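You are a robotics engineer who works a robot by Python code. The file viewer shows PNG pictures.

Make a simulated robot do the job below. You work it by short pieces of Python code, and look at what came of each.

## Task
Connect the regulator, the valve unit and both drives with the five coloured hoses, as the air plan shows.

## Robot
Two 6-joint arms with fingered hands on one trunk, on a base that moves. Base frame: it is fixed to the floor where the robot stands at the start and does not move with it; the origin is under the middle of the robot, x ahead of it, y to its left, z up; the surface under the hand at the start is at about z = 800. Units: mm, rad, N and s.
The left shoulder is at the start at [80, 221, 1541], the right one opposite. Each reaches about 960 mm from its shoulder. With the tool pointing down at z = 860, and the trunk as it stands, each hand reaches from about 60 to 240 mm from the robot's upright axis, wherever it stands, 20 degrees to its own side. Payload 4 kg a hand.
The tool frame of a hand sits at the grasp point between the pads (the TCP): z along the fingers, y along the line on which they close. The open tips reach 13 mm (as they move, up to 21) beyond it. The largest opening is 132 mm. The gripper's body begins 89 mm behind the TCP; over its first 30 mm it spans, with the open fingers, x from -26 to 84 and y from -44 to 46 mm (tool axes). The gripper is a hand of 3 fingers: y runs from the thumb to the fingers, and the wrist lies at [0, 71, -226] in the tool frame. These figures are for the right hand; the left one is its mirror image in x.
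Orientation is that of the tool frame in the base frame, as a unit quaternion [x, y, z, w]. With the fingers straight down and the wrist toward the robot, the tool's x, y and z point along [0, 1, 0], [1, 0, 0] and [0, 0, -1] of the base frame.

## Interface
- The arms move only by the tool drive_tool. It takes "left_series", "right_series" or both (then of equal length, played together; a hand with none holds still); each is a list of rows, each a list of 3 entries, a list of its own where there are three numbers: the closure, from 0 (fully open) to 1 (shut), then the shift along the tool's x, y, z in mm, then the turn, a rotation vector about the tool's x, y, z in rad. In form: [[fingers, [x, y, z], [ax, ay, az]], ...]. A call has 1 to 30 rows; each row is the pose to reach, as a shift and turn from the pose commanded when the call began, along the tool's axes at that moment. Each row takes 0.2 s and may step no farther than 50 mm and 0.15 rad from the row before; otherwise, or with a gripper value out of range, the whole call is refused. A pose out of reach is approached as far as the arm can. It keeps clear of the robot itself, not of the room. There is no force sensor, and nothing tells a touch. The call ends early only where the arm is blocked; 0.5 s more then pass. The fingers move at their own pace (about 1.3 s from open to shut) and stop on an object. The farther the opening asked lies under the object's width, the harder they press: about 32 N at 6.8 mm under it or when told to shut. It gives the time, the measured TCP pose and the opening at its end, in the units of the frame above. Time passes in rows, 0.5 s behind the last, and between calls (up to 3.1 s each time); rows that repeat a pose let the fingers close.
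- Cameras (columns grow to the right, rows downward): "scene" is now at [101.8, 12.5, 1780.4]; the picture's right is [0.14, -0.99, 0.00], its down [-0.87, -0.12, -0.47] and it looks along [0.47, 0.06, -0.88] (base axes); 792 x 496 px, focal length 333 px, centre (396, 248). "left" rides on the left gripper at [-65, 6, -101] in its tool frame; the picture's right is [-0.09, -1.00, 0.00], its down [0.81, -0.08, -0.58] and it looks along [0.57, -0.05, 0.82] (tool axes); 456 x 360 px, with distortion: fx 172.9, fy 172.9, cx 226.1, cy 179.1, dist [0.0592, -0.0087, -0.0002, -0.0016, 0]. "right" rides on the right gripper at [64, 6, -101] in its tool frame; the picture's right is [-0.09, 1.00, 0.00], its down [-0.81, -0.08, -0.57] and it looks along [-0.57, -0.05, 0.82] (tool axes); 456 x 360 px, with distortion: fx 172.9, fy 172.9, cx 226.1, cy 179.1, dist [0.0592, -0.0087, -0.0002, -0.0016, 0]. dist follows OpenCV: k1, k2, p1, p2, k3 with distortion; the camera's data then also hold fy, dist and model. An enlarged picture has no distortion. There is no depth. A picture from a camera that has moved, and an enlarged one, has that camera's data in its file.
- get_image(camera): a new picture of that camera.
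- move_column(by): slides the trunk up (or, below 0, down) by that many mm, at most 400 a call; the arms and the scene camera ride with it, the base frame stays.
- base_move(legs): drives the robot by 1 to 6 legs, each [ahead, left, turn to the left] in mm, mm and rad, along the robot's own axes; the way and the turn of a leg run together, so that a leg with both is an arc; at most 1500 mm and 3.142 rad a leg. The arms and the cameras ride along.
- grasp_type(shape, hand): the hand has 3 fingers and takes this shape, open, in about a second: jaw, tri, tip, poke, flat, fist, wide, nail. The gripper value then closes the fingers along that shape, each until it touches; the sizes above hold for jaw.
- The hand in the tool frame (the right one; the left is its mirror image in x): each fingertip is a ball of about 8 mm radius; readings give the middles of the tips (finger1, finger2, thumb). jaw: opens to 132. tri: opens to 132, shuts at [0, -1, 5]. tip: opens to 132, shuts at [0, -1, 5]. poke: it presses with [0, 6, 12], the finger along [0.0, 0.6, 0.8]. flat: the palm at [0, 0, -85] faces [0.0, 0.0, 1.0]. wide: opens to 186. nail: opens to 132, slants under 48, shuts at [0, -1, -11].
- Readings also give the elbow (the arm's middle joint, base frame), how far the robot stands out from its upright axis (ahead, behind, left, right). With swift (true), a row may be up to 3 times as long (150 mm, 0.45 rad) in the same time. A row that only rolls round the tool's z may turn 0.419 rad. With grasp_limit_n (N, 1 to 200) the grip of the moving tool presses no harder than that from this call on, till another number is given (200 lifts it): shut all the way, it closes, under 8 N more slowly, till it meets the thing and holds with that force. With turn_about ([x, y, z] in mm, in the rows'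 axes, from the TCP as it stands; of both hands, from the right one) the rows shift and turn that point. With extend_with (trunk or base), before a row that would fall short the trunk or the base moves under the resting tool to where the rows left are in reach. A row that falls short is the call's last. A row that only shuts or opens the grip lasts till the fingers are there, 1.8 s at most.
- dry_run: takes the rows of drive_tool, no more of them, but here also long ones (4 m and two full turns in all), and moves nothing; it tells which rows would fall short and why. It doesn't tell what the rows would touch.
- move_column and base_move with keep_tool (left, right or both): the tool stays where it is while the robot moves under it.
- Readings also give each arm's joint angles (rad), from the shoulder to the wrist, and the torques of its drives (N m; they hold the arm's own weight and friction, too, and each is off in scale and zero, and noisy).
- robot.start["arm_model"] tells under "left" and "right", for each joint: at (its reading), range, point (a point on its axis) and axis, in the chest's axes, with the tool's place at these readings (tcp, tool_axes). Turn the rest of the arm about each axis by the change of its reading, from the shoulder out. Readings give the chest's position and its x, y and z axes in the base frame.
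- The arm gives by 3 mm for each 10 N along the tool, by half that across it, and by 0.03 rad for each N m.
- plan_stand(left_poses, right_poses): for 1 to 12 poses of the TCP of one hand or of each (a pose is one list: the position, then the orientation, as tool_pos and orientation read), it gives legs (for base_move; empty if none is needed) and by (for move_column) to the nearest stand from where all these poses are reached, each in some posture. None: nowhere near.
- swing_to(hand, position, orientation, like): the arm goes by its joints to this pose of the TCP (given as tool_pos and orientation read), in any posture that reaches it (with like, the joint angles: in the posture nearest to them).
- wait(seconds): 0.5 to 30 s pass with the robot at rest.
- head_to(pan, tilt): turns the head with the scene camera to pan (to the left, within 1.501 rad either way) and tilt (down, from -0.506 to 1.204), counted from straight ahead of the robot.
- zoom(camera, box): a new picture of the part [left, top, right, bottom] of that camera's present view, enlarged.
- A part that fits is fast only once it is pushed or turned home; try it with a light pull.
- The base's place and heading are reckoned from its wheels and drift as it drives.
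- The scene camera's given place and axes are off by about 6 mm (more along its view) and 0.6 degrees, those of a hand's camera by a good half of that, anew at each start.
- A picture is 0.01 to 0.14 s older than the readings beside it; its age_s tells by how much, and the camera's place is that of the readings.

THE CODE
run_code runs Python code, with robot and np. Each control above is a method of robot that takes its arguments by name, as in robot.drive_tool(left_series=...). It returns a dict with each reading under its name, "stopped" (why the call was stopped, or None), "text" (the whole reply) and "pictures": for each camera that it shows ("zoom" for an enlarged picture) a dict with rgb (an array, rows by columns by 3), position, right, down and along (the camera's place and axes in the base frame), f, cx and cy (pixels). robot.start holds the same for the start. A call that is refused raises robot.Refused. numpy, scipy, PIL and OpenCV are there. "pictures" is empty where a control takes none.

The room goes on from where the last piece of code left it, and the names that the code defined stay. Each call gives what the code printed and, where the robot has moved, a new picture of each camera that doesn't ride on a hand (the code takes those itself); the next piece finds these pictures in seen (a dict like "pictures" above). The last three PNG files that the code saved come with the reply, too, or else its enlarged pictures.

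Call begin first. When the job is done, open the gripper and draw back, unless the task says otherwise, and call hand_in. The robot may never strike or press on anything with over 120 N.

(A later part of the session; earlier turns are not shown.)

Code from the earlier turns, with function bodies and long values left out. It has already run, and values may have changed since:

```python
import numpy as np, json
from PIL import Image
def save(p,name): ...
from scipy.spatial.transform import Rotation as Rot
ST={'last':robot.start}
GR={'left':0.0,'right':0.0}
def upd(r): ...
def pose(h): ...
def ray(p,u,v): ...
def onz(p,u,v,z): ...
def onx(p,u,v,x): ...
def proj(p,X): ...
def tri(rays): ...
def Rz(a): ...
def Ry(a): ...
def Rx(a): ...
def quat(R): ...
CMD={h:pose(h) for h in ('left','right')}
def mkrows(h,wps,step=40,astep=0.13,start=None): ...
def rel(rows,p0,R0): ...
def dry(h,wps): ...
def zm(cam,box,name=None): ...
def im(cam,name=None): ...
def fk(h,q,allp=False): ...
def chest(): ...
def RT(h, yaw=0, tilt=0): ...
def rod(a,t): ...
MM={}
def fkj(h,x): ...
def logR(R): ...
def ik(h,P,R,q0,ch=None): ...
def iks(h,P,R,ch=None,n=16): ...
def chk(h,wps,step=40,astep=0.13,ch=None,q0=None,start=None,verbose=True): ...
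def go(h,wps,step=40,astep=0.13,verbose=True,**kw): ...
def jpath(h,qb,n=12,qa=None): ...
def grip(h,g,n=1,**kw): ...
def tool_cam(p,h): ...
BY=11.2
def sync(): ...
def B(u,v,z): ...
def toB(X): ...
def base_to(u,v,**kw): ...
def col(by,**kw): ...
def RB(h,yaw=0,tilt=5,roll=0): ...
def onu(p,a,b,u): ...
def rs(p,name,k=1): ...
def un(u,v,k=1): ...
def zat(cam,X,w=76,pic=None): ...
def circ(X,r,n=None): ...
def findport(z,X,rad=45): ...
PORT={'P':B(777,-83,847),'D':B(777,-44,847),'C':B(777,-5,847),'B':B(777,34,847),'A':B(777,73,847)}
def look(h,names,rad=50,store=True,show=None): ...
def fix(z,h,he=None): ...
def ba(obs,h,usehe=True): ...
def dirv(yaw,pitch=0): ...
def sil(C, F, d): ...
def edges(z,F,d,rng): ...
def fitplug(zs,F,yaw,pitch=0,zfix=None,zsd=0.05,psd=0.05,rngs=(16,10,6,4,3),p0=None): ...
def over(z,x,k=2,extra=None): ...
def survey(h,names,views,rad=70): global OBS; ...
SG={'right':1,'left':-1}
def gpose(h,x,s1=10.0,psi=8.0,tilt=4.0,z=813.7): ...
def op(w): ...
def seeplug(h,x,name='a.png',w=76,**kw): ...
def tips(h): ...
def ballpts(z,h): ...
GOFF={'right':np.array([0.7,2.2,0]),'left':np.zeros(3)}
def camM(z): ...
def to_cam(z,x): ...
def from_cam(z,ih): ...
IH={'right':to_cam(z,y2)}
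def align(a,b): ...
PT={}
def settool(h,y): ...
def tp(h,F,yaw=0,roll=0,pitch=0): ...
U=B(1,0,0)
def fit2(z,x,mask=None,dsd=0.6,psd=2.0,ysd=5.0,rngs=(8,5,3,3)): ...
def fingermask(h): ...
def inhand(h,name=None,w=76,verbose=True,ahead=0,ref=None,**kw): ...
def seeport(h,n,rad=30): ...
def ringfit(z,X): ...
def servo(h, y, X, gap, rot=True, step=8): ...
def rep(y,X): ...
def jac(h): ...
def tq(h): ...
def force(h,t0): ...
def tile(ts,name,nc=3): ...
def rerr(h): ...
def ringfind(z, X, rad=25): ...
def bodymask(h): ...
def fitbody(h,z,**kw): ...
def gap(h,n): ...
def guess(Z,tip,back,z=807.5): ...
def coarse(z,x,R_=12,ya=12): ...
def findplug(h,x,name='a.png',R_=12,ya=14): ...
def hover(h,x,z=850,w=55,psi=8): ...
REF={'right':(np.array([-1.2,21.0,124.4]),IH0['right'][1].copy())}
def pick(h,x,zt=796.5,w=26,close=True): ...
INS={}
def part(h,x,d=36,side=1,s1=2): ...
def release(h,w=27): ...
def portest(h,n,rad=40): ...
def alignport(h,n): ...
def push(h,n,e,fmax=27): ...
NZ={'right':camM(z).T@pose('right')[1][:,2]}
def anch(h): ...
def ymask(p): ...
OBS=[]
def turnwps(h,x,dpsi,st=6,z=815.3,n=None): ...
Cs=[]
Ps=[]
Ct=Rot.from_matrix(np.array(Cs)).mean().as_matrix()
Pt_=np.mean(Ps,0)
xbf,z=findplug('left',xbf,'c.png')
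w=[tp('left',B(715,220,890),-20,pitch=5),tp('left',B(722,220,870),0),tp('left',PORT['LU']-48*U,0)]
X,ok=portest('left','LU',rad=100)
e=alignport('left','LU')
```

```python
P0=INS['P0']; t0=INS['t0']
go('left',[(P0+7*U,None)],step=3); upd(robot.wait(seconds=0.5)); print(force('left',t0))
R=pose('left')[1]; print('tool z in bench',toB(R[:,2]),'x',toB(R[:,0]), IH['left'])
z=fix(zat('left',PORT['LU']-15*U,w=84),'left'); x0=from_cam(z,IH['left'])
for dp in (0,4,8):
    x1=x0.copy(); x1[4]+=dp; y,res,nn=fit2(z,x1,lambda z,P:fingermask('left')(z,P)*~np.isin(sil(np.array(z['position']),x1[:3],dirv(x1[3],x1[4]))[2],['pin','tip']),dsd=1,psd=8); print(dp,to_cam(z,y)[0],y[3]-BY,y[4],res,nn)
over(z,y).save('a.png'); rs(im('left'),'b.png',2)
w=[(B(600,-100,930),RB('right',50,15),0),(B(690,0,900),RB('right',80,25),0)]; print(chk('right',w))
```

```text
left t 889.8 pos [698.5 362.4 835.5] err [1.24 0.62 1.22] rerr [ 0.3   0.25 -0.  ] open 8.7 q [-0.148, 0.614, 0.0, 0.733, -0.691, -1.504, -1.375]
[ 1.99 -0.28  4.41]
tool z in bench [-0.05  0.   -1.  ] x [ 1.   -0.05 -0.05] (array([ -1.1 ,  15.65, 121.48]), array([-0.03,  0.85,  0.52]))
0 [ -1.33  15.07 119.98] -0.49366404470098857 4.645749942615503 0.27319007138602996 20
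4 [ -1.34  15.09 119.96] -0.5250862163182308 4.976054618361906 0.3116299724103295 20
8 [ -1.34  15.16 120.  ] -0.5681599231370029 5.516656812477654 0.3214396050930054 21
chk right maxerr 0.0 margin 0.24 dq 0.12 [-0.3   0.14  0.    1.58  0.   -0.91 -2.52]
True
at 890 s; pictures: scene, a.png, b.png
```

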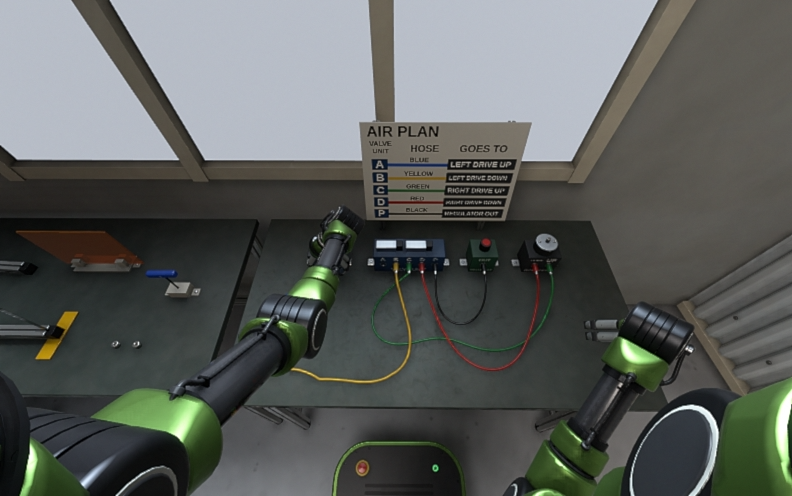

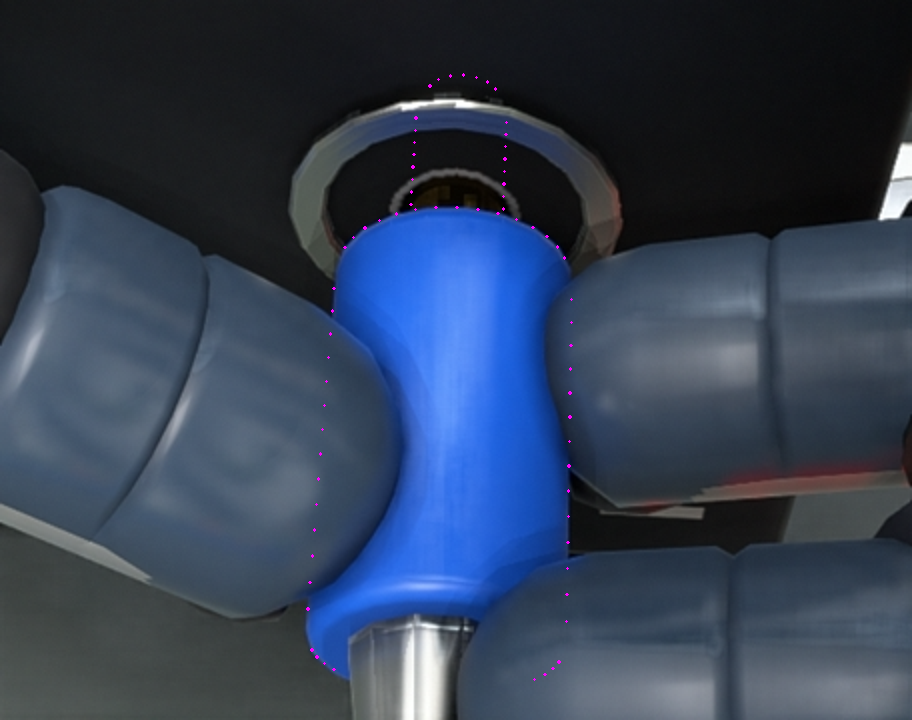

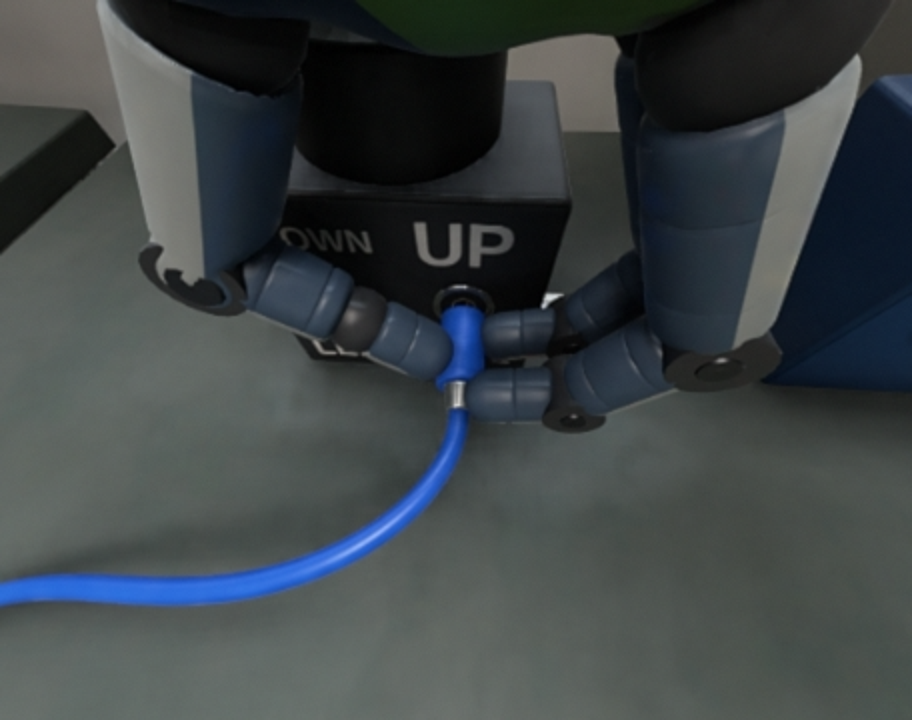

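```python
w=[(B(580,-150,950),RB('right',40,20),0),(B(660,20,890),RB('right',80,35),0)]; assert chk('right',w); go('right',w); upd(robot.wait(seconds=0.5))
rs(im('right'),'a.png',2); ZS=fix(zat('right',PORT['LU']+B(-25,0,25),w=110),'right'); rs(ZS,'b.png',2)
```

```text
chk right maxerr 0.0 margin 0.24 dq 0.15 [-0.29  0.03  0.    1.62  0.16 -0.77 -2.52]
right t 893.7 pos [642.6 147.9 889.1] err [-0.95  0.09 -0.9 ] rerr [-0.18 -0.14  0.03] open 131.9 q [-0.295, 0.021, 0.0, 1.63, 0.154, -0.768, -2.519]
at 894 s; pictures: scene, a.png, b.png
```

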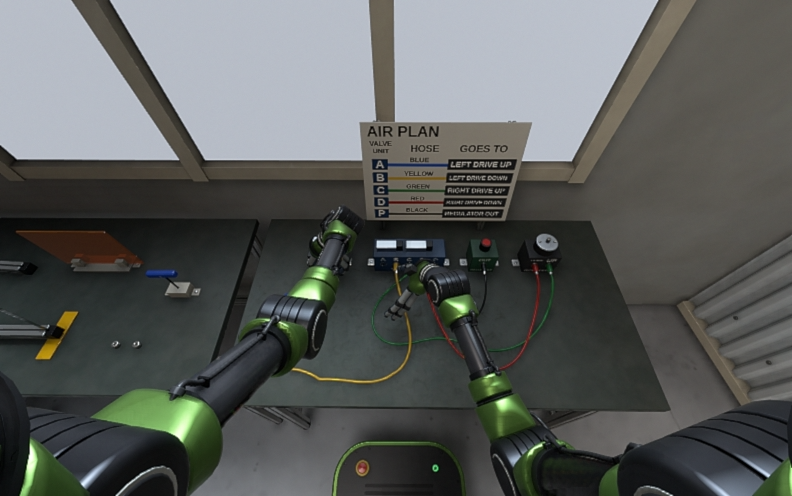

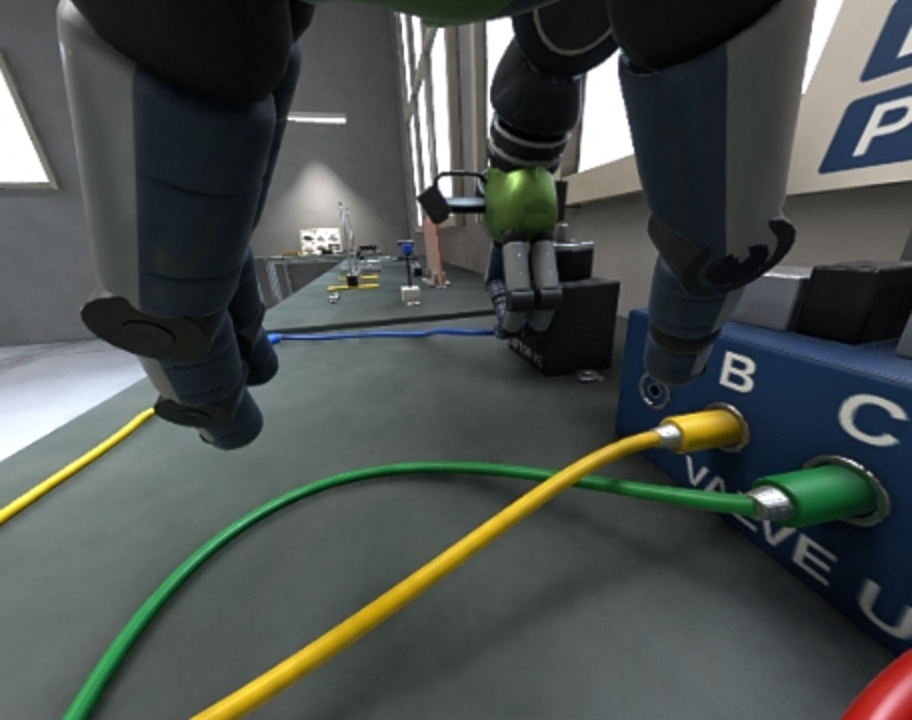

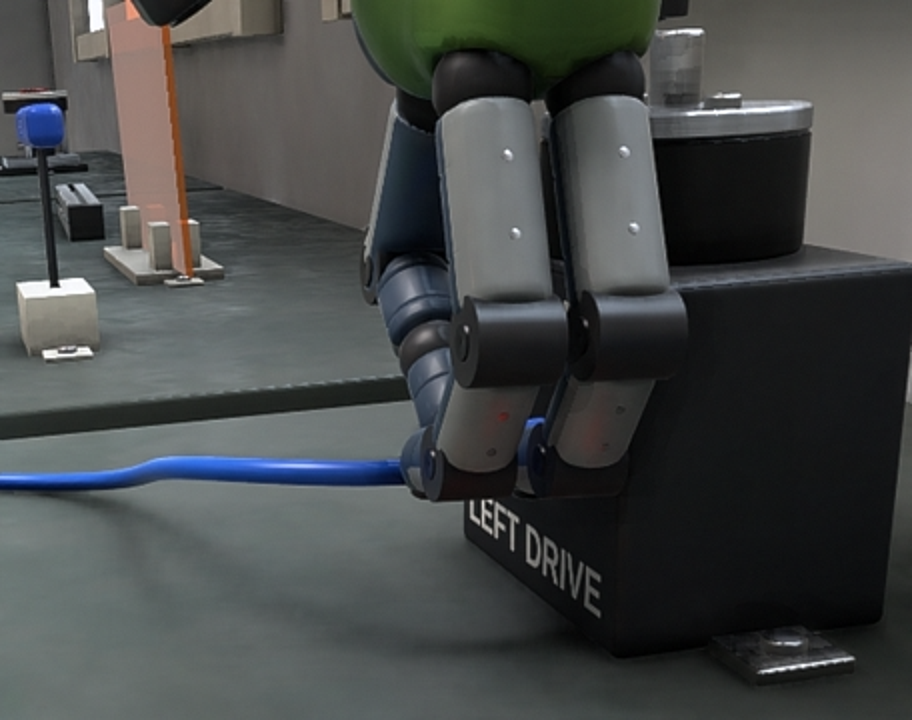

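```python
go('left',[(P0-8*U,None)],step=2); print(force('left',t0)); go('left',[(P0-28*U,None)],step=6); upd(robot.wait(seconds=0.5))
y,z=inhand('left','a.png',dsd=1.5,psd=8,rngs=(16,10,6,3,3))
ZS=fix(zat('right',y[:3],w=60),'right'); over(ZS,y).save('b.png'); print(ST['last']['left_fingertips'])
```

```text
left t 896.2 pos [682.1 358.7 834.8] err [-0.45 -0.17  0.52] rerr [0.06 0.35 0.  ] open 8.3 q [-0.154, 0.543, 0.0, 0.853, -0.688, -1.546, -1.401]
[-0.62  0.16  0.42]
left t 897.5 pos [663.8 353.4 834.8] err [ 0.87 -1.58  0.52] rerr [0.06 0.35 0.  ] open 8.3 q [-0.159, 0.466, 0.0, 0.983, -0.688, -1.588, -1.429]
inhand F_cam [ -1.4   15.23 120.58] tool [18.27 -0.78 -9.61] dir [0.994, -0.04, -0.099] | B [738.9  217.79 843.48] yaw -0.6 pitch 2.8 res 0.59 n 43
[[-11.2, 11.0, -10.8], [11.8, 13.7, -10.3], [0.7, -10.7, -14.7]]
at 898 s; pictures: scene, a.png, b.png
```

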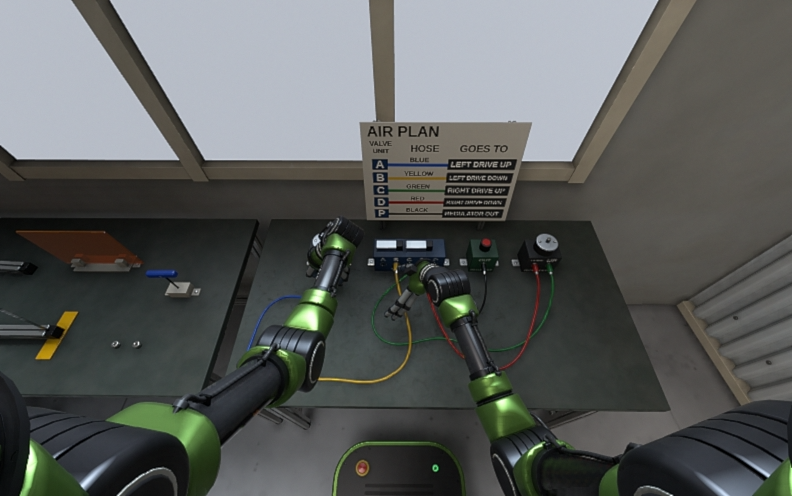

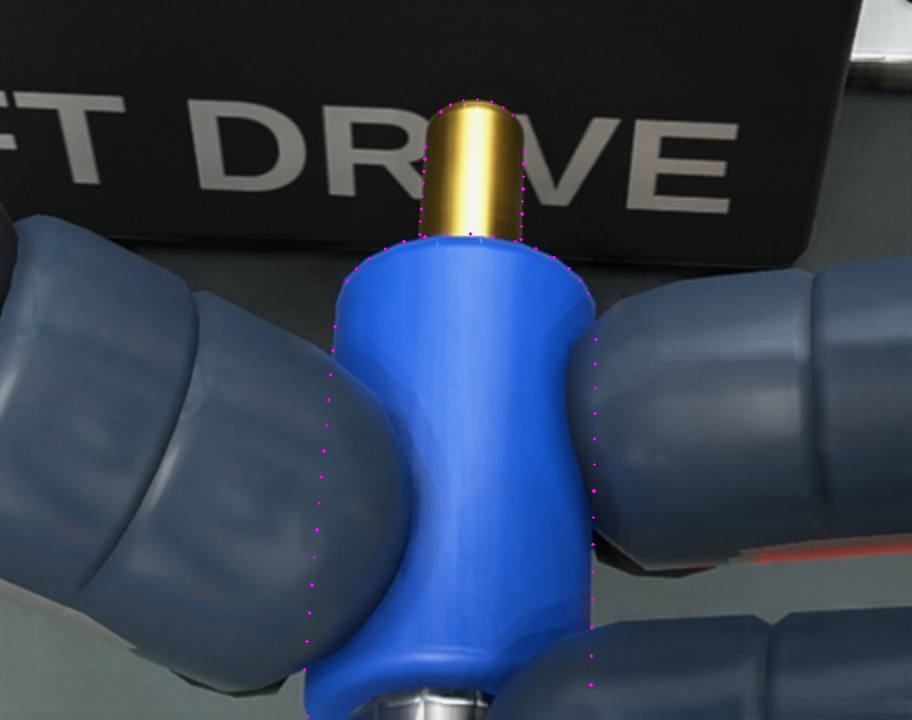

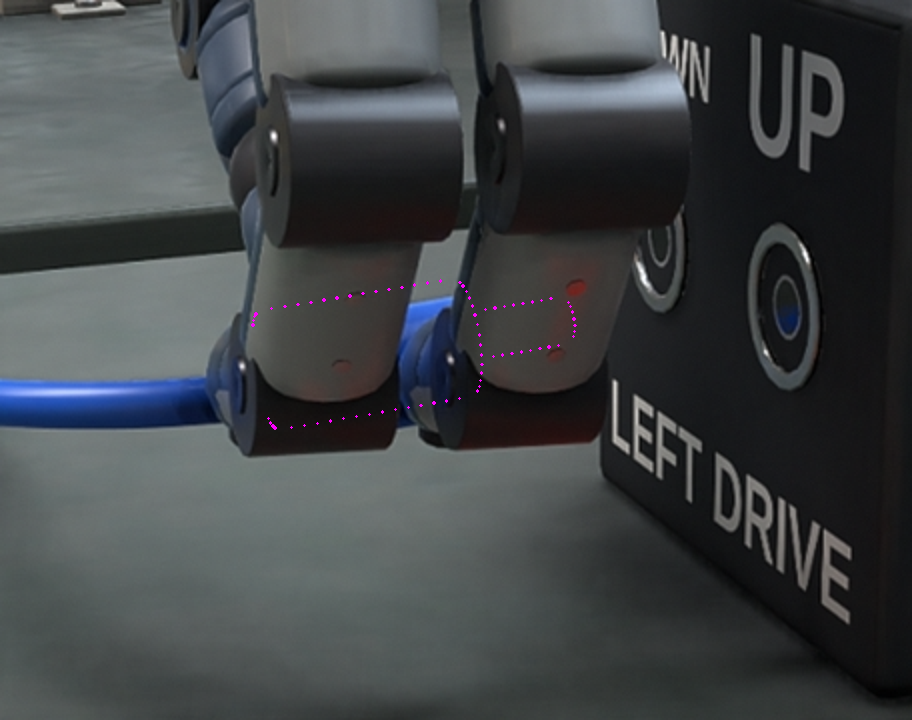

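```python
import inspect
p=im('scene'); Image.fromarray(p['rgb']).resize((1584,992),Image.LANCZOS).save('s.png')
y,z=inhand('left','a.png',dsd=1.5,psd=8)
Z=zat('right',y[:3]-5*U,w=110); Image.fromarray(Z['rgb']).save('b.png')
```

```text
inhand F_cam [ -1.39  15.19 120.37] tool [18.12 -0.77 -9.76] dir [0.994, -0.041, -0.097] | B [738.75 217.79 843.64] yaw -0.6 pitch 2.7 res 0.56 n 44
at 898 s; pictures: s.png, a.png, b.png
```

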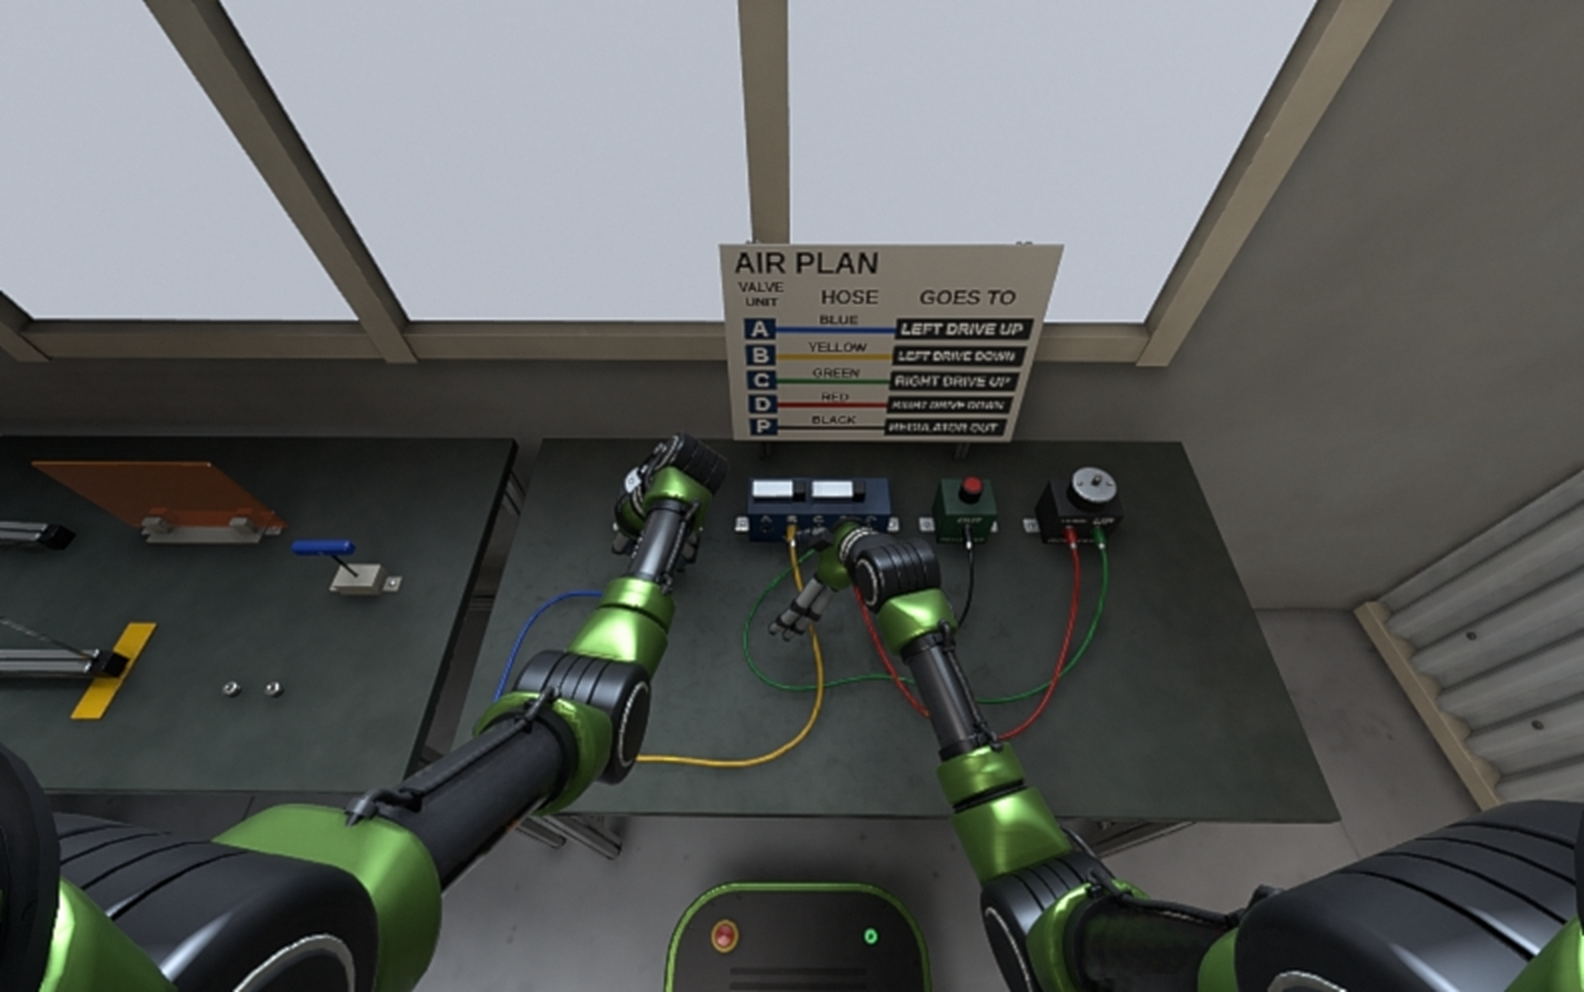

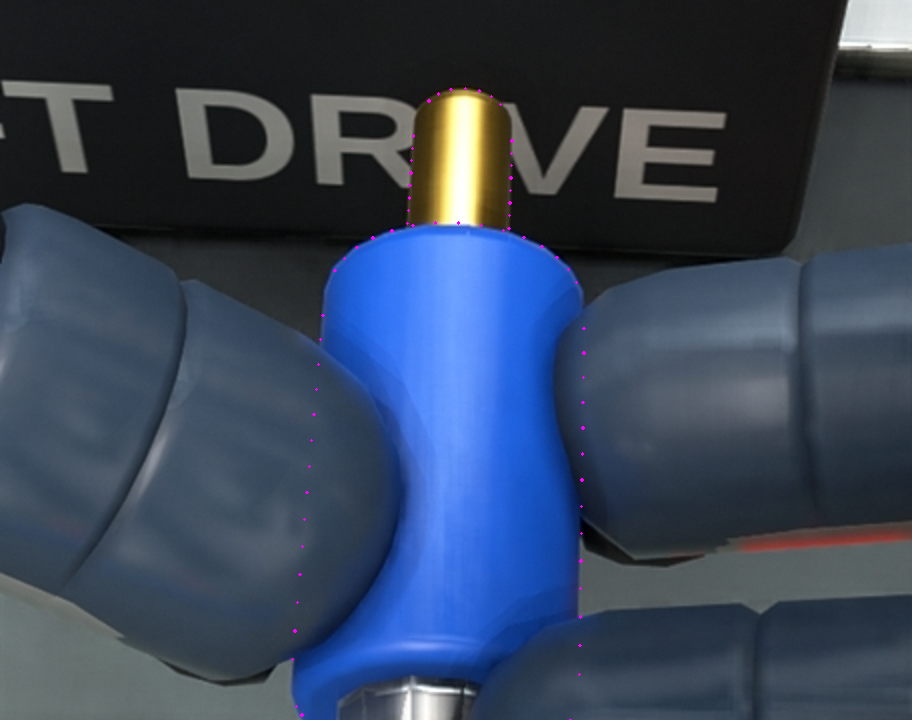

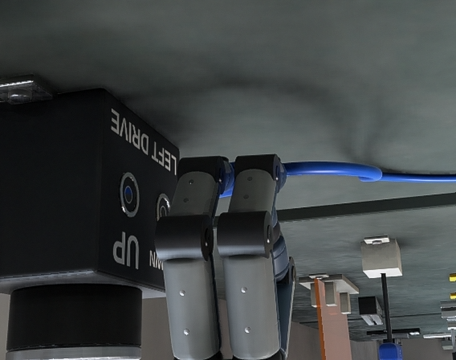

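```python
h='right'
print(toB(pose(h)[0]))
wp=[(B(640,-10,930),RB(h,70,30)),(B(580,-150,960),RB(h,40,20)),(B(490,-420,1000),RB(h,0,20))]
if chk(h,wp): go(h,wp)
h='left'
print(toB(pose(h)[0]), PT[h], REF[h], GOFF[h])
settool(h,y)
P,R=tp(h,B(705,222,840)); print(toB(P))
R0=Rz(BY+SG[h]*0)@RT(h,0,0)
wp=[(P,R0)]
if chk(h,wp): go(h,wp,step=10)
upd(robot.wait(seconds=0.5))
y,z=inhand('left','a.png',dsd=1.5,psd=8)
```

```text
[659.24  21.05 889.3 ]
chk right maxerr 0.0 margin 0.26 dq 0.15 [ 0.56 -0.25  0.    2.3  -0.42 -1.4  -2.08]
right t 902.5 pos [ 562.5 -315.3 1000.5] err [0.25 1.53 0.5 ] rerr [-0.18  0.19  0.31] open 131.9 q [0.572, -0.25, 0.0, 2.307, -0.41, -1.398, -2.1]
[720.17 217.56 835.  ] (array([18.84, -1.18, -9.81]), array([ 1.  , -0.07, -0.01])) (array([  1.65,  16.07, 121.59]), array([0.03, 0.82, 0.57])) [0. 0. 0.]
[686.04 221.58 832.25]
chk left maxerr 0.0 margin 0.38 dq 0.19 [-0.16  0.34  0.    1.17 -0.68 -1.63 -1.4 ]
left t 903.8 pos [630.6 350.3 832.8] err [ 0.66 -0.31  0.55] rerr [0.08 0.35 0.16] open 8.3 q [-0.166, 0.335, 0.0, 1.175, -0.688, -1.642, -1.396]
inhand F_cam [ -1.39  15.27 121.12] tool [ 18.46   0.6  -11.12] dir [0.994, -0.038, -0.104] | B [705.35 220.51 843.81] yaw 2.3 pitch 5.6 res 0.36 n 42
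at 904 s; pictures: scene, a.png
```

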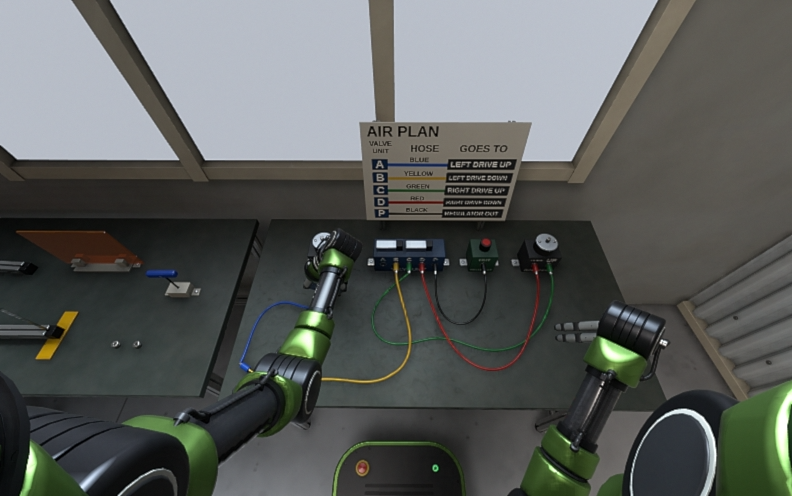

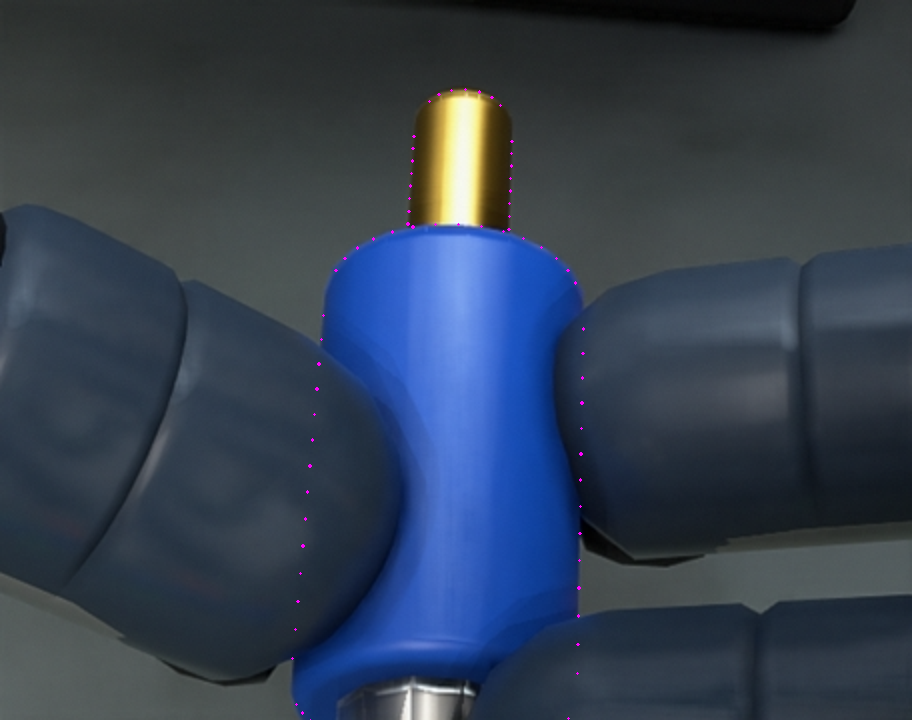

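```python
h='left'
P,R=CMD[h]; P=P.copy(); P[2]=803
go(h,[(P,R)],step=8,verbose=False); upd(robot.wait(seconds=0.5)); t0=tq(h)
P[2]=799.5; go(h,[(P,R)],step=2,verbose=False); upd(robot.wait(seconds=0.5)); print(force(h,t0),pose(h)[0][2], ST['last'][h+'_fingertips'])
T=[np.rot90(zat(h,B(700,220,807),w=130)['rgb'],2)]
grip(h,1.0,n=2,grasp_limit_n=4); upd(robot.wait(seconds=0.5))
T.append(np.rot90(zat(h,B(700,220,807),w=130)['rgb'],2))
r=grip(h,op(28)); upd(robot.wait(seconds=0.5)); print(r[h+'_opening'])
T.append(np.rot90(zat(h,B(700,220,807),w=130)['rgb'],2))
tile(T,'a.png')
```

```text
[ 0.24 -0.15 -1.1 ] 801.1 [[-11.2, 11.0, -10.8], [11.8, 13.7, -10.3], [0.7, -10.7, -14.7]]
27.9
at 911 s; pictures: scene, a.png
```

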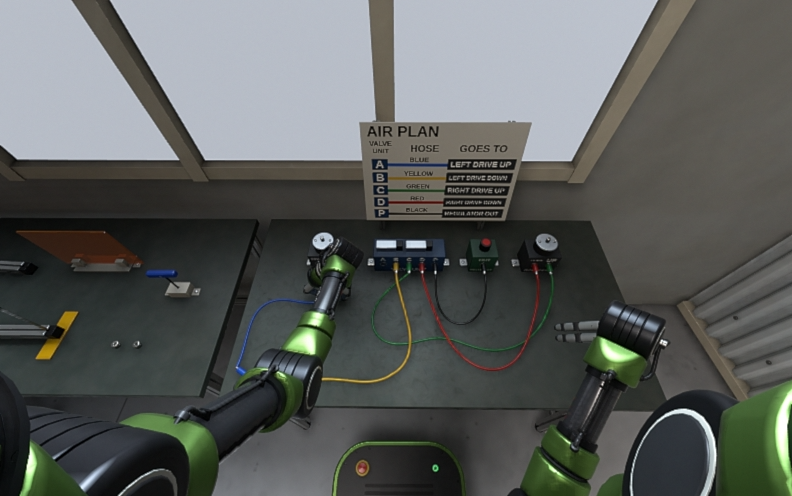

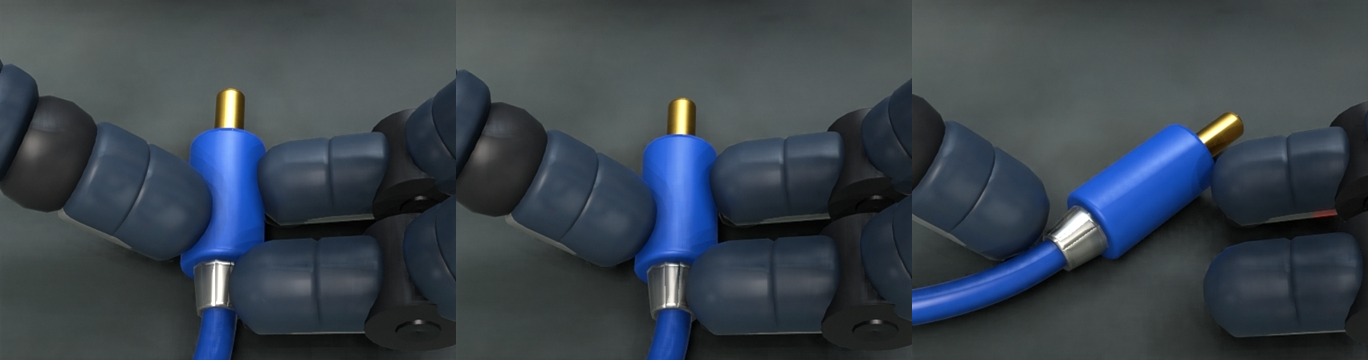

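```python
h='left'
P,R=CMD[h]; P=P.copy()
go(h,[(P+[0,0,25],R),(P+[0,0,70]-25*U,R,op(50))],step=8,verbose=False); upd(robot.wait(seconds=0.5))
p=im(h); rs(p,'a.png',2)
Z=zm('scene',[200,230,440,410],'b.png')
```

```text
at 914 s; pictures: scene, a.png, b.png
```

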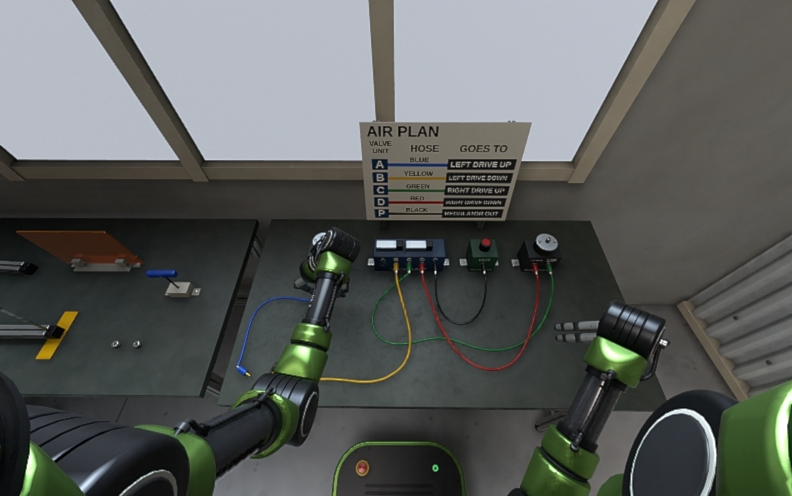

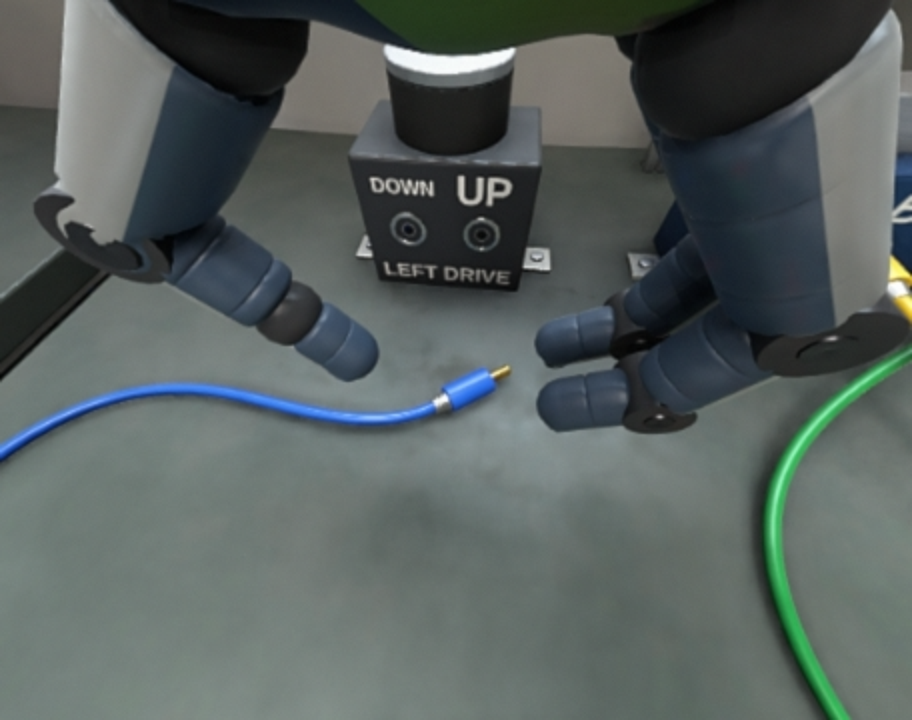

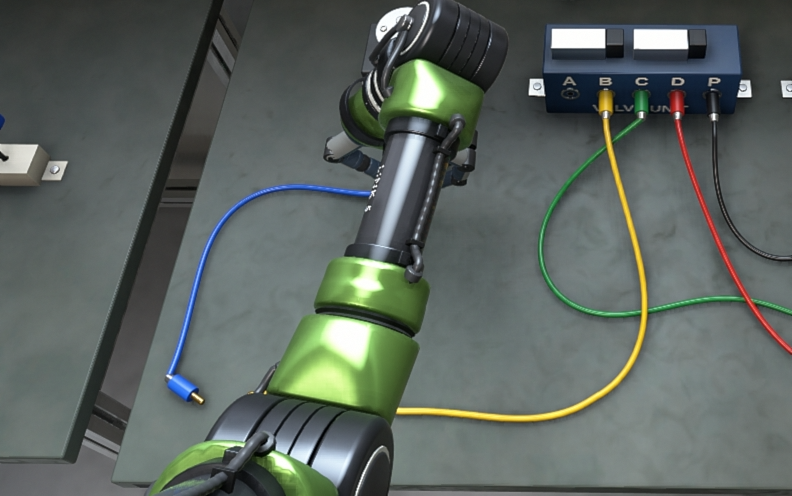

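```python
h='left'
wp=[(B(640,222,940),RB(h,0,5)),(B(560,420,1020),RB(h,0,20)),(B(500,560,1030),RB(h,0,20))]
if chk(h,wp): go(h,wp)
Z=zm('scene',[200,230,440,410],'b.png')
print(ST['last'].keys())
```

```text
chk left maxerr 0.0 margin 0.14 dq 0.16 [ 0.85 -0.01  0.    2.16 -0.24 -1.43 -2.34]
left t 917.1 pos [ 378.9  648.2 1029. ] err [-2.81  1.75 -1.  ] rerr [-0.21 -0.04 -0.05] open 49.8 q [0.853, -0.016, 0.0, 2.175, -0.234, -1.426, -2.34]
dict_keys(['stopped', 'text', 't', 'left_tool_pos', 'left_orientation', 'left_opening', 'left_shape', 'left_fingertips', 'left_joint angles', 'left_joint torques', 'left_elbow', 'right_tool_pos', 'right_orientation', 'right_opening', 'right_shape', 'right_fingertips', 'right_joint angles', 'right_joint torques', 'right_elbow', "left joints allow a turn about the tool's z of", 'trunk travel left (down, up)', 'robot x, y, heading', 'stands out', 'chest position', 'chest axes', 'head pan, tilt', 'pictures'])
at 917 s; pictures: scene, b.png
```

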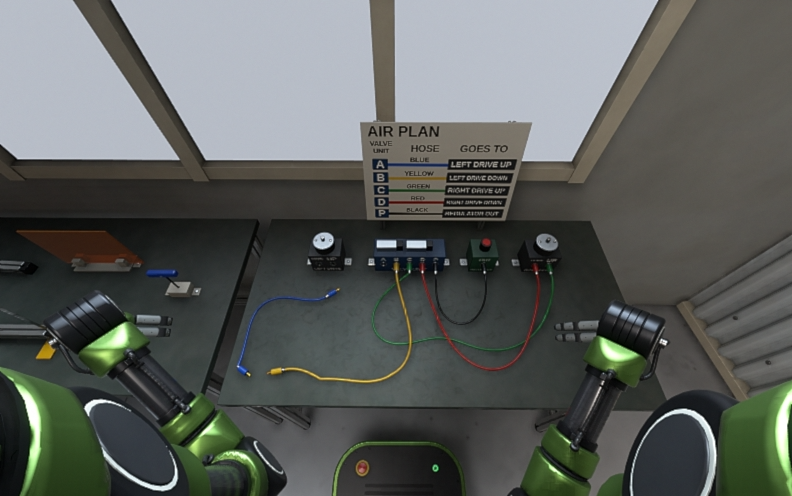

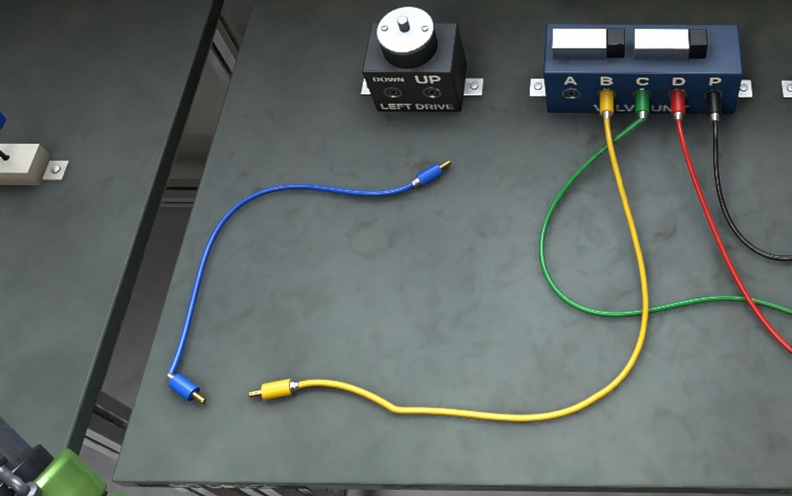

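```python
xb=guess(Z,(206,402),(169,375)); xy=guess(Z,(249,394),(299,384)); xr=guess(Z,(450,162),(413,184))
print(ST['last']['stands out'],ST['last']['chest position'],ST['last']['robot x, y, heading'])
cp,cR=chest(); bx,by,bth=ST['last']['robot x, y, heading']
cl=Rz(-np.degrees(bth))@(cp-np.array([bx,by,0])); cRl=Rz(-np.degrees(bth))@cR
def chat(u,v,yaw=0,cz=None):
    c=B(u,v,0)+Rz(BY+yaw)@cl
    if cz: c[2]=cz
    return c,Rz(BY+yaw)@cRl
print(cl)
def reach(h,P,R,ch,seeds=None):
    best=(None,99,0)
    for q0 in seeds or [ST['last'][h+'_joint angles'], [-0.166*(1 if h=='left' else 1),0.335*(1 if h=='left' else -1),0,1.2,-0.68,-1.6,-1.4]]:
        q,e,m=ik(h,P,R,q0,ch)
        if e<0.5 and (best[0] is None or m>best[2]): best=(q,e,m)
    return best
for h in ('left','right'):
  P,R=gpose(h,xb,tilt=0,z=797)
  for yaw in (0,-15,-30):
    for v in (200,300,400,500,600):
        out=[]
        for u in (0,50,110):
            q,e,m=reach(h,P,R,chat(u,v,yaw))
            out.append('%.2f'%m if q is not None else '--')
        print(h,yaw,v,out)
```

```text
guess [464.66 414.17 807.5 ] yaw -121.5 len 48.8
guess [466.56 349.66 807.5 ] yaw 100.8 len 46.7
guess [703.81 204.23 807.5 ] yaw -54.9 len 46.5
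[404.0, 290.0, 630.0, 520.0] [107.9, 41.3, 1459.7] [109.8, 43.0, 0.189]
[  -2.19   -1.31 1459.7 ]
left 0 200 ['--', '--', '--']
left 0 300 ['--', '--', '--']
left 0 400 ['--', '--', '--']
left 0 500 ['--', '--', '0.01']
left 0 600 ['--', '0.10', '0.24']
left -15 200 ['--', '--', '--']
left -15 300 ['--', '--', '--']
left -15 400 ['--', '--', '--']
left -15 500 ['--', '--', '0.11']
left -15 600 ['0.05', '0.17', '0.34']
left -30 200 ['--', '--', '--']
left -30 300 ['--', '--', '--']
left -30 400 ['--', '--', '--']
left -30 500 ['--', '--', '0.17']
left -30 600 ['0.07', '0.21', '0.42']
right 0 200 ['--', '--', '0.54']
right 0 300 ['0.34', '0.34', '0.30']
right 0 400 ['0.20', '0.16', '0.15']
right 0 500 ['0.06', '0.02', '0.01']
right 0 600 ['--', '--', '--']
right -15 200 ['--', '--', '--']
right -15 300 ['--', '--', '0.36']
right -15 400 ['--', '0.24', '0.17']
right -15 500 ['0.18', '0.08', '0.03']
right -15 600 ['0.07', '--', '--']
right -30 200 ['--', '--', '--']
right -30 300 ['--', '--', '--']
right -30 400 ['--', '--', '0.23']
right -30 500 ['--', '0.22', '0.08']
right -30 600 ['--', '0.10', '--']
at 917 s; pictures: none, as the robot has not moved
```

```python
h='right'
ch=chat(110,255)
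P,R=gpose(h,xb,tilt=0,z=797)
print(reach(h,P,R,ch))
P1,R1=gpose(h,xb,tilt=0,z=860)
st=(B(490,255-440,1000),RB(h,0,20))
wp=[(B(520,100,960),RB(h,-40,10)),(B(500,300,900),RB(h,-100,0)),(P1,R1),(P,R)]
chk(h,wp,ch=ch,start=st)
PT[h]
q=reach(h,P,R,ch)[0]
wp2=[(P1,R1),tp(h,B(470,300,850),-90),tp(h,B(520,170,850),-50),tp(h,B(620,80,850),-15),tp(h,B(730,62,846),0,-14),tp(h,B(785,62,846),0,-14)]
chk(h,wp2,ch=ch,start=(P,R),q0=q)
```

```text
(array([-0.81,  0.43,  0.  ,  0.92,  0.65, -1.62,  1.16]), np.float64(0.0002938087391976553), 0.3884588235153319)
chk right maxerr 275.8 margin 0.00 dq 0.27 [-0.81  0.43  0.    0.92  0.65 -1.62  1.16]
chk right maxerr 118.7 margin 0.00 dq 0.24 [-0.27  0.77  0.    0.38 -0.91 -1.47 -1.13]
at 917 s; pictures: none, as the robot has not moved
```

```python
print(MM['right']['rg'])
def trace(h,wps,ch=None,q0=None,start=None,every=3):
    rows=mkrows(h,wps,40,0.13,start); q=np.array(q0 if q0 is not None else ST['last'][h+'_joint angles'])
    for i,(g,p,R) in enumerate(rows):
        q,e,m=ik(h,p,R,q,ch)
        if i%every==0 or i==len(rows)-1: print(i,toB(p),'e %.1f m %.2f'%(e,m),q)
trace(h,wp,ch=ch,start=st)
print()
trace(h,wp2,ch=ch,start=(P,R),q0=q)
```

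```text
[[-1.87  1.87]
 [-1.15  2.16]
 [ 0.03  2.57]
 [-2.86  2.86]
 [-2.01  2.01]
 [-3.    3.  ]]
0 [ 493.75 -149.38  995.  ] e 0.0 m 0.27 [ 0.4  -0.25  0.    2.29 -0.56 -1.52 -1.89]
3 [505.  -42.5 980. ] e 0.0 m 0.05 [-0.04 -0.19  0.    2.21 -0.79 -1.96 -1.42]
6 [516.25  64.37 965.  ] e 141.0 m 0.00 [-0.37 -0.02  0.    2.03 -0.78 -2.01 -1.01]
9 [515.56 144.44 946.67] e 259.3 m 0.00 [-0.51  0.11  0.    1.94 -0.45 -2.01 -0.42]
12 [508.89 211.11 926.67] e 244.5 m 0.00 [-0.5   0.18  0.    1.8   0.15 -2.01  0.34]
15 [502.22 277.78 906.67] e 121.3 m 0.00 [-0.56  0.22  0.    1.58  0.51 -2.01  0.88]
18 [487.15 365.75 880.  ] e 0.0 m 0.00 [-0.71  0.29  0.    1.37  0.64 -2.    1.17]
21 [474.29 431.51 828.5 ] e 0.0 m 0.30 [-0.81  0.4   0.    1.06  0.66 -1.71  1.23]
22 [474.29 431.51 797.  ] e 0.0 m 0.39 [-0.81  0.43  0.    0.92  0.65 -1.62  1.16]

0 [474.29 431.51 828.5 ] e 0.0 m 0.30 [-0.81  0.4   0.    1.06  0.66 -1.71  1.23]
3 [473.62 376.88 849.58] e 0.0 m 0.04 [-0.76  0.31  0.    1.25  0.59 -1.97  1.04]
6 [478.78 300.03 839.16] e 70.7 m 0.00 [-0.66  0.23  0.    1.35  0.36 -2.01  0.59]
9 [496.28 233.37 839.16] e 118.7 m 0.00 [-0.58  0.17  0.    1.45  0.02 -2.01  0.04]
12 [526.21 168.87 839.16] e 85.8 m 0.00 [-0.48  0.14  0.    1.47 -0.35 -2.01 -0.55]
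15 [581.   108.67 839.16] e 0.0 m 0.03 [-0.34  0.17  0.    1.42 -0.6  -1.98 -1.06]
18 [671.59  71.02 836.23] e 0.0 m 0.29 [-0.3   0.39  0.    1.06 -0.82 -1.72 -1.28]
21 [762.75  62.23 834.77] e 11.0 m 0.34 [-0.27  0.77  0.    0.38 -0.91 -1.47 -1.13]
at 917 s; pictures: none, as the robot has not moved
```

```python
for (u,v) in ((50,300),(30,320),(50,280)):
    ch=chat(u,v); print(u,v)
    st=(B(u+380,v-440,1000),RB(h,0,20))
    wp=[(B(540,v-300,960),RB(h,0,15)),(B(580,v-100,930),RB(h,-45,10,0)),(B(570,v+20,900),RB(h,-90,0,10)),(P1,R1),(P,R)]
    chk(h,wp,ch=ch,start=st)
    q=reach(h,P,R,ch)[0]
    wp2=[(P+[0,0,32],R),tp(h,B(500,340,845),-100),tp(h,B(530,250,845),-80),tp(h,B(560,160,845),-50),tp(h,B(620,85,850),-15)]
    chk(h,wp2,ch=ch,start=(P,R),q0=q)
trace(h,wp,ch=ch,start=st);trace(h,wp2,ch=ch,start=(P,R),q0=q)
```

```text
50 300
chk right maxerr 140.1 margin 0.00 dq 0.19 [-0.67  0.49  0.    0.83  0.61 -1.67  1.03]
chk right maxerr 70.7 margin 0.00 dq 0.18 [-0.18  0.32  0.    1.2  -0.66 -1.77 -1.26]
30 320
chk right maxerr 123.1 margin 0.00 dq 0.19 [-0.62  0.5   0.    0.8   0.59 -1.69  0.98]
chk right maxerr 59.5 margin 0.00 dq 0.18 [-0.14  0.38  0.    1.12 -0.67 -1.72 -1.28]
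50 280
chk right maxerr 140.1 margin 0.00 dq 0.19 [-0.7   0.54  0.    0.73  0.61 -1.62  1.03]
chk right maxerr 65.3 margin 0.00 dq 0.18 [-0.22  0.34  0.    1.19 -0.65 -1.79 -1.22]
0 [ 452. -132.  992.] e 0.0 m 0.32 [ 0.42 -0.21  0.    2.25 -0.51 -1.46 -1.97]
3 [518. -48. 968.] e 0.0 m 0.39 [ 0.09 -0.09  0.    2.07 -0.67 -1.62 -1.73]
6 [551.43  37.14 951.43] e 0.0 m 0.11 [-0.16  0.07  0.    1.86 -0.77 -1.9  -1.37]
9 [568.57 122.86 938.57] e 74.6 m 0.00 [-0.34  0.25  0.    1.6  -0.7  -2.01 -0.93]
12 [578.57 197.14 925.71] e 137.2 m 0.00 [-0.43  0.41  0.    1.37 -0.4  -2.01 -0.4 ]
15 [574.29 248.57 912.86] e 121.5 m 0.00 [-0.44  0.44  0.    1.3  -0.02 -2.01  0.12]
18 [570. 300. 900.] e 50.2 m 0.00 [-0.48  0.44  0.    1.25  0.27 -2.01  0.57]
21 [512.58 378.9  876.  ] e 0.0 m 0.03 [-0.61  0.45  0.    1.14  0.51 -1.97  0.96]
24 [474.29 431.51 828.5 ] e 0.0 m 0.28 [-0.7   0.5   0.    0.91  0.62 -1.73  1.1 ]
25 [474.29 431.51 797.  ] e 0.0 m 0.39 [-0.7   0.54  0.    0.73  0.61 -1.62  1.03]
0 [474.29 431.51 829.  ] e 0.0 m 0.28 [-0.7   0.49  0.    0.91  0.62 -1.73  1.1 ]
3 [506.76 361.4  834.16] e 0.0 m 0.05 [-0.59  0.5   0.    0.92  0.45 -1.96  0.74]
6 [529.03 272.42 834.16] e 51.8 m 0.00 [-0.47  0.44  0.    1.02  0.16 -2.01  0.25]
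9 [540.38 216.33 834.16] e 64.4 m 0.00 [-0.4   0.4   0.    1.09 -0.14 -2.01 -0.2 ]
12 [558.21 161.87 835.16] e 27.6 m 0.00 [-0.33  0.36  0.    1.15 -0.41 -2.01 -0.66]
15 [589.   110.67 838.16] e 0.0 m 0.14 [-0.25  0.34  0.    1.17 -0.61 -1.87 -1.09]
16 [599.27  93.6  839.16] e 0.0 m 0.22 [-0.22  0.34  0.    1.19 -0.65 -1.79 -1.22]
at 917 s; pictures: none, as the robot has not moved
```

```python
u,v=110,255; ch=chat(u,v)
q=reach(h,P,R,ch)[0]
for ro in (-25,25):
    st=(B(u+380,v-440,1000),RB(h,0,20))
    wp=[(B(540,v-300,960),RB(h,0,25,ro*0.5)),(B(580,v-100,930),RB(h,-45,20,ro)),(B(540,v+60,900),RB(h,-90,0,ro)),(P1,R1),(P,R)]
    print(ro); chk(h,wp,ch=ch,start=st)
    wp2=[(P+[0,0,32],R),tp(h,B(490,360,845),-110,ro*0.6),tp(h,B(520,260,850),-85,ro),tp(h,B(550,170,850),-55,ro*0.8),tp(h,B(620,85,850),-15)]
    chk(h,wp2,ch=ch,start=(P,R),q0=q)
```

```text
-25
chk right maxerr 262.8 margin 0.00 dq 0.23 [-0.81  0.43  0.    0.92  0.65 -1.62  1.16]
chk right maxerr 153.5 margin 0.00 dq 0.18 [-0.31  0.18  0.    1.4  -0.64 -1.88 -1.19]
25
chk right maxerr 39.8 margin 0.00 dq 0.20 [-0.81  0.43  0.    0.92  0.65 -1.62  1.16]
chk right maxerr 2.3 margin 0.00 dq 0.17 [-0.31  0.18  0.    1.4  -0.64 -1.88 -1.19]
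at 917 s; pictures: none, as the robot has not moved
```

```python
h='left'
wp=[(B(496,21+460,1020),RB(h,0,20))]
if chk(h,wp): go(h,wp,verbose=False)
base_to(105,260)
Z=zm('scene',[260,230,500,410],'b.png')
```

```text
chk left maxerr 0.0 margin 0.27 dq 0.10 [ 0.67 -0.17  0.    2.29 -0.36 -1.44 -2.18]
base None [53.8, 265.8, 0.177] [104.4  250.29   0.  ] 920.4 head pan, tilt: [0.0, 0.951]
at 920 s; pictures: scene, b.png
```

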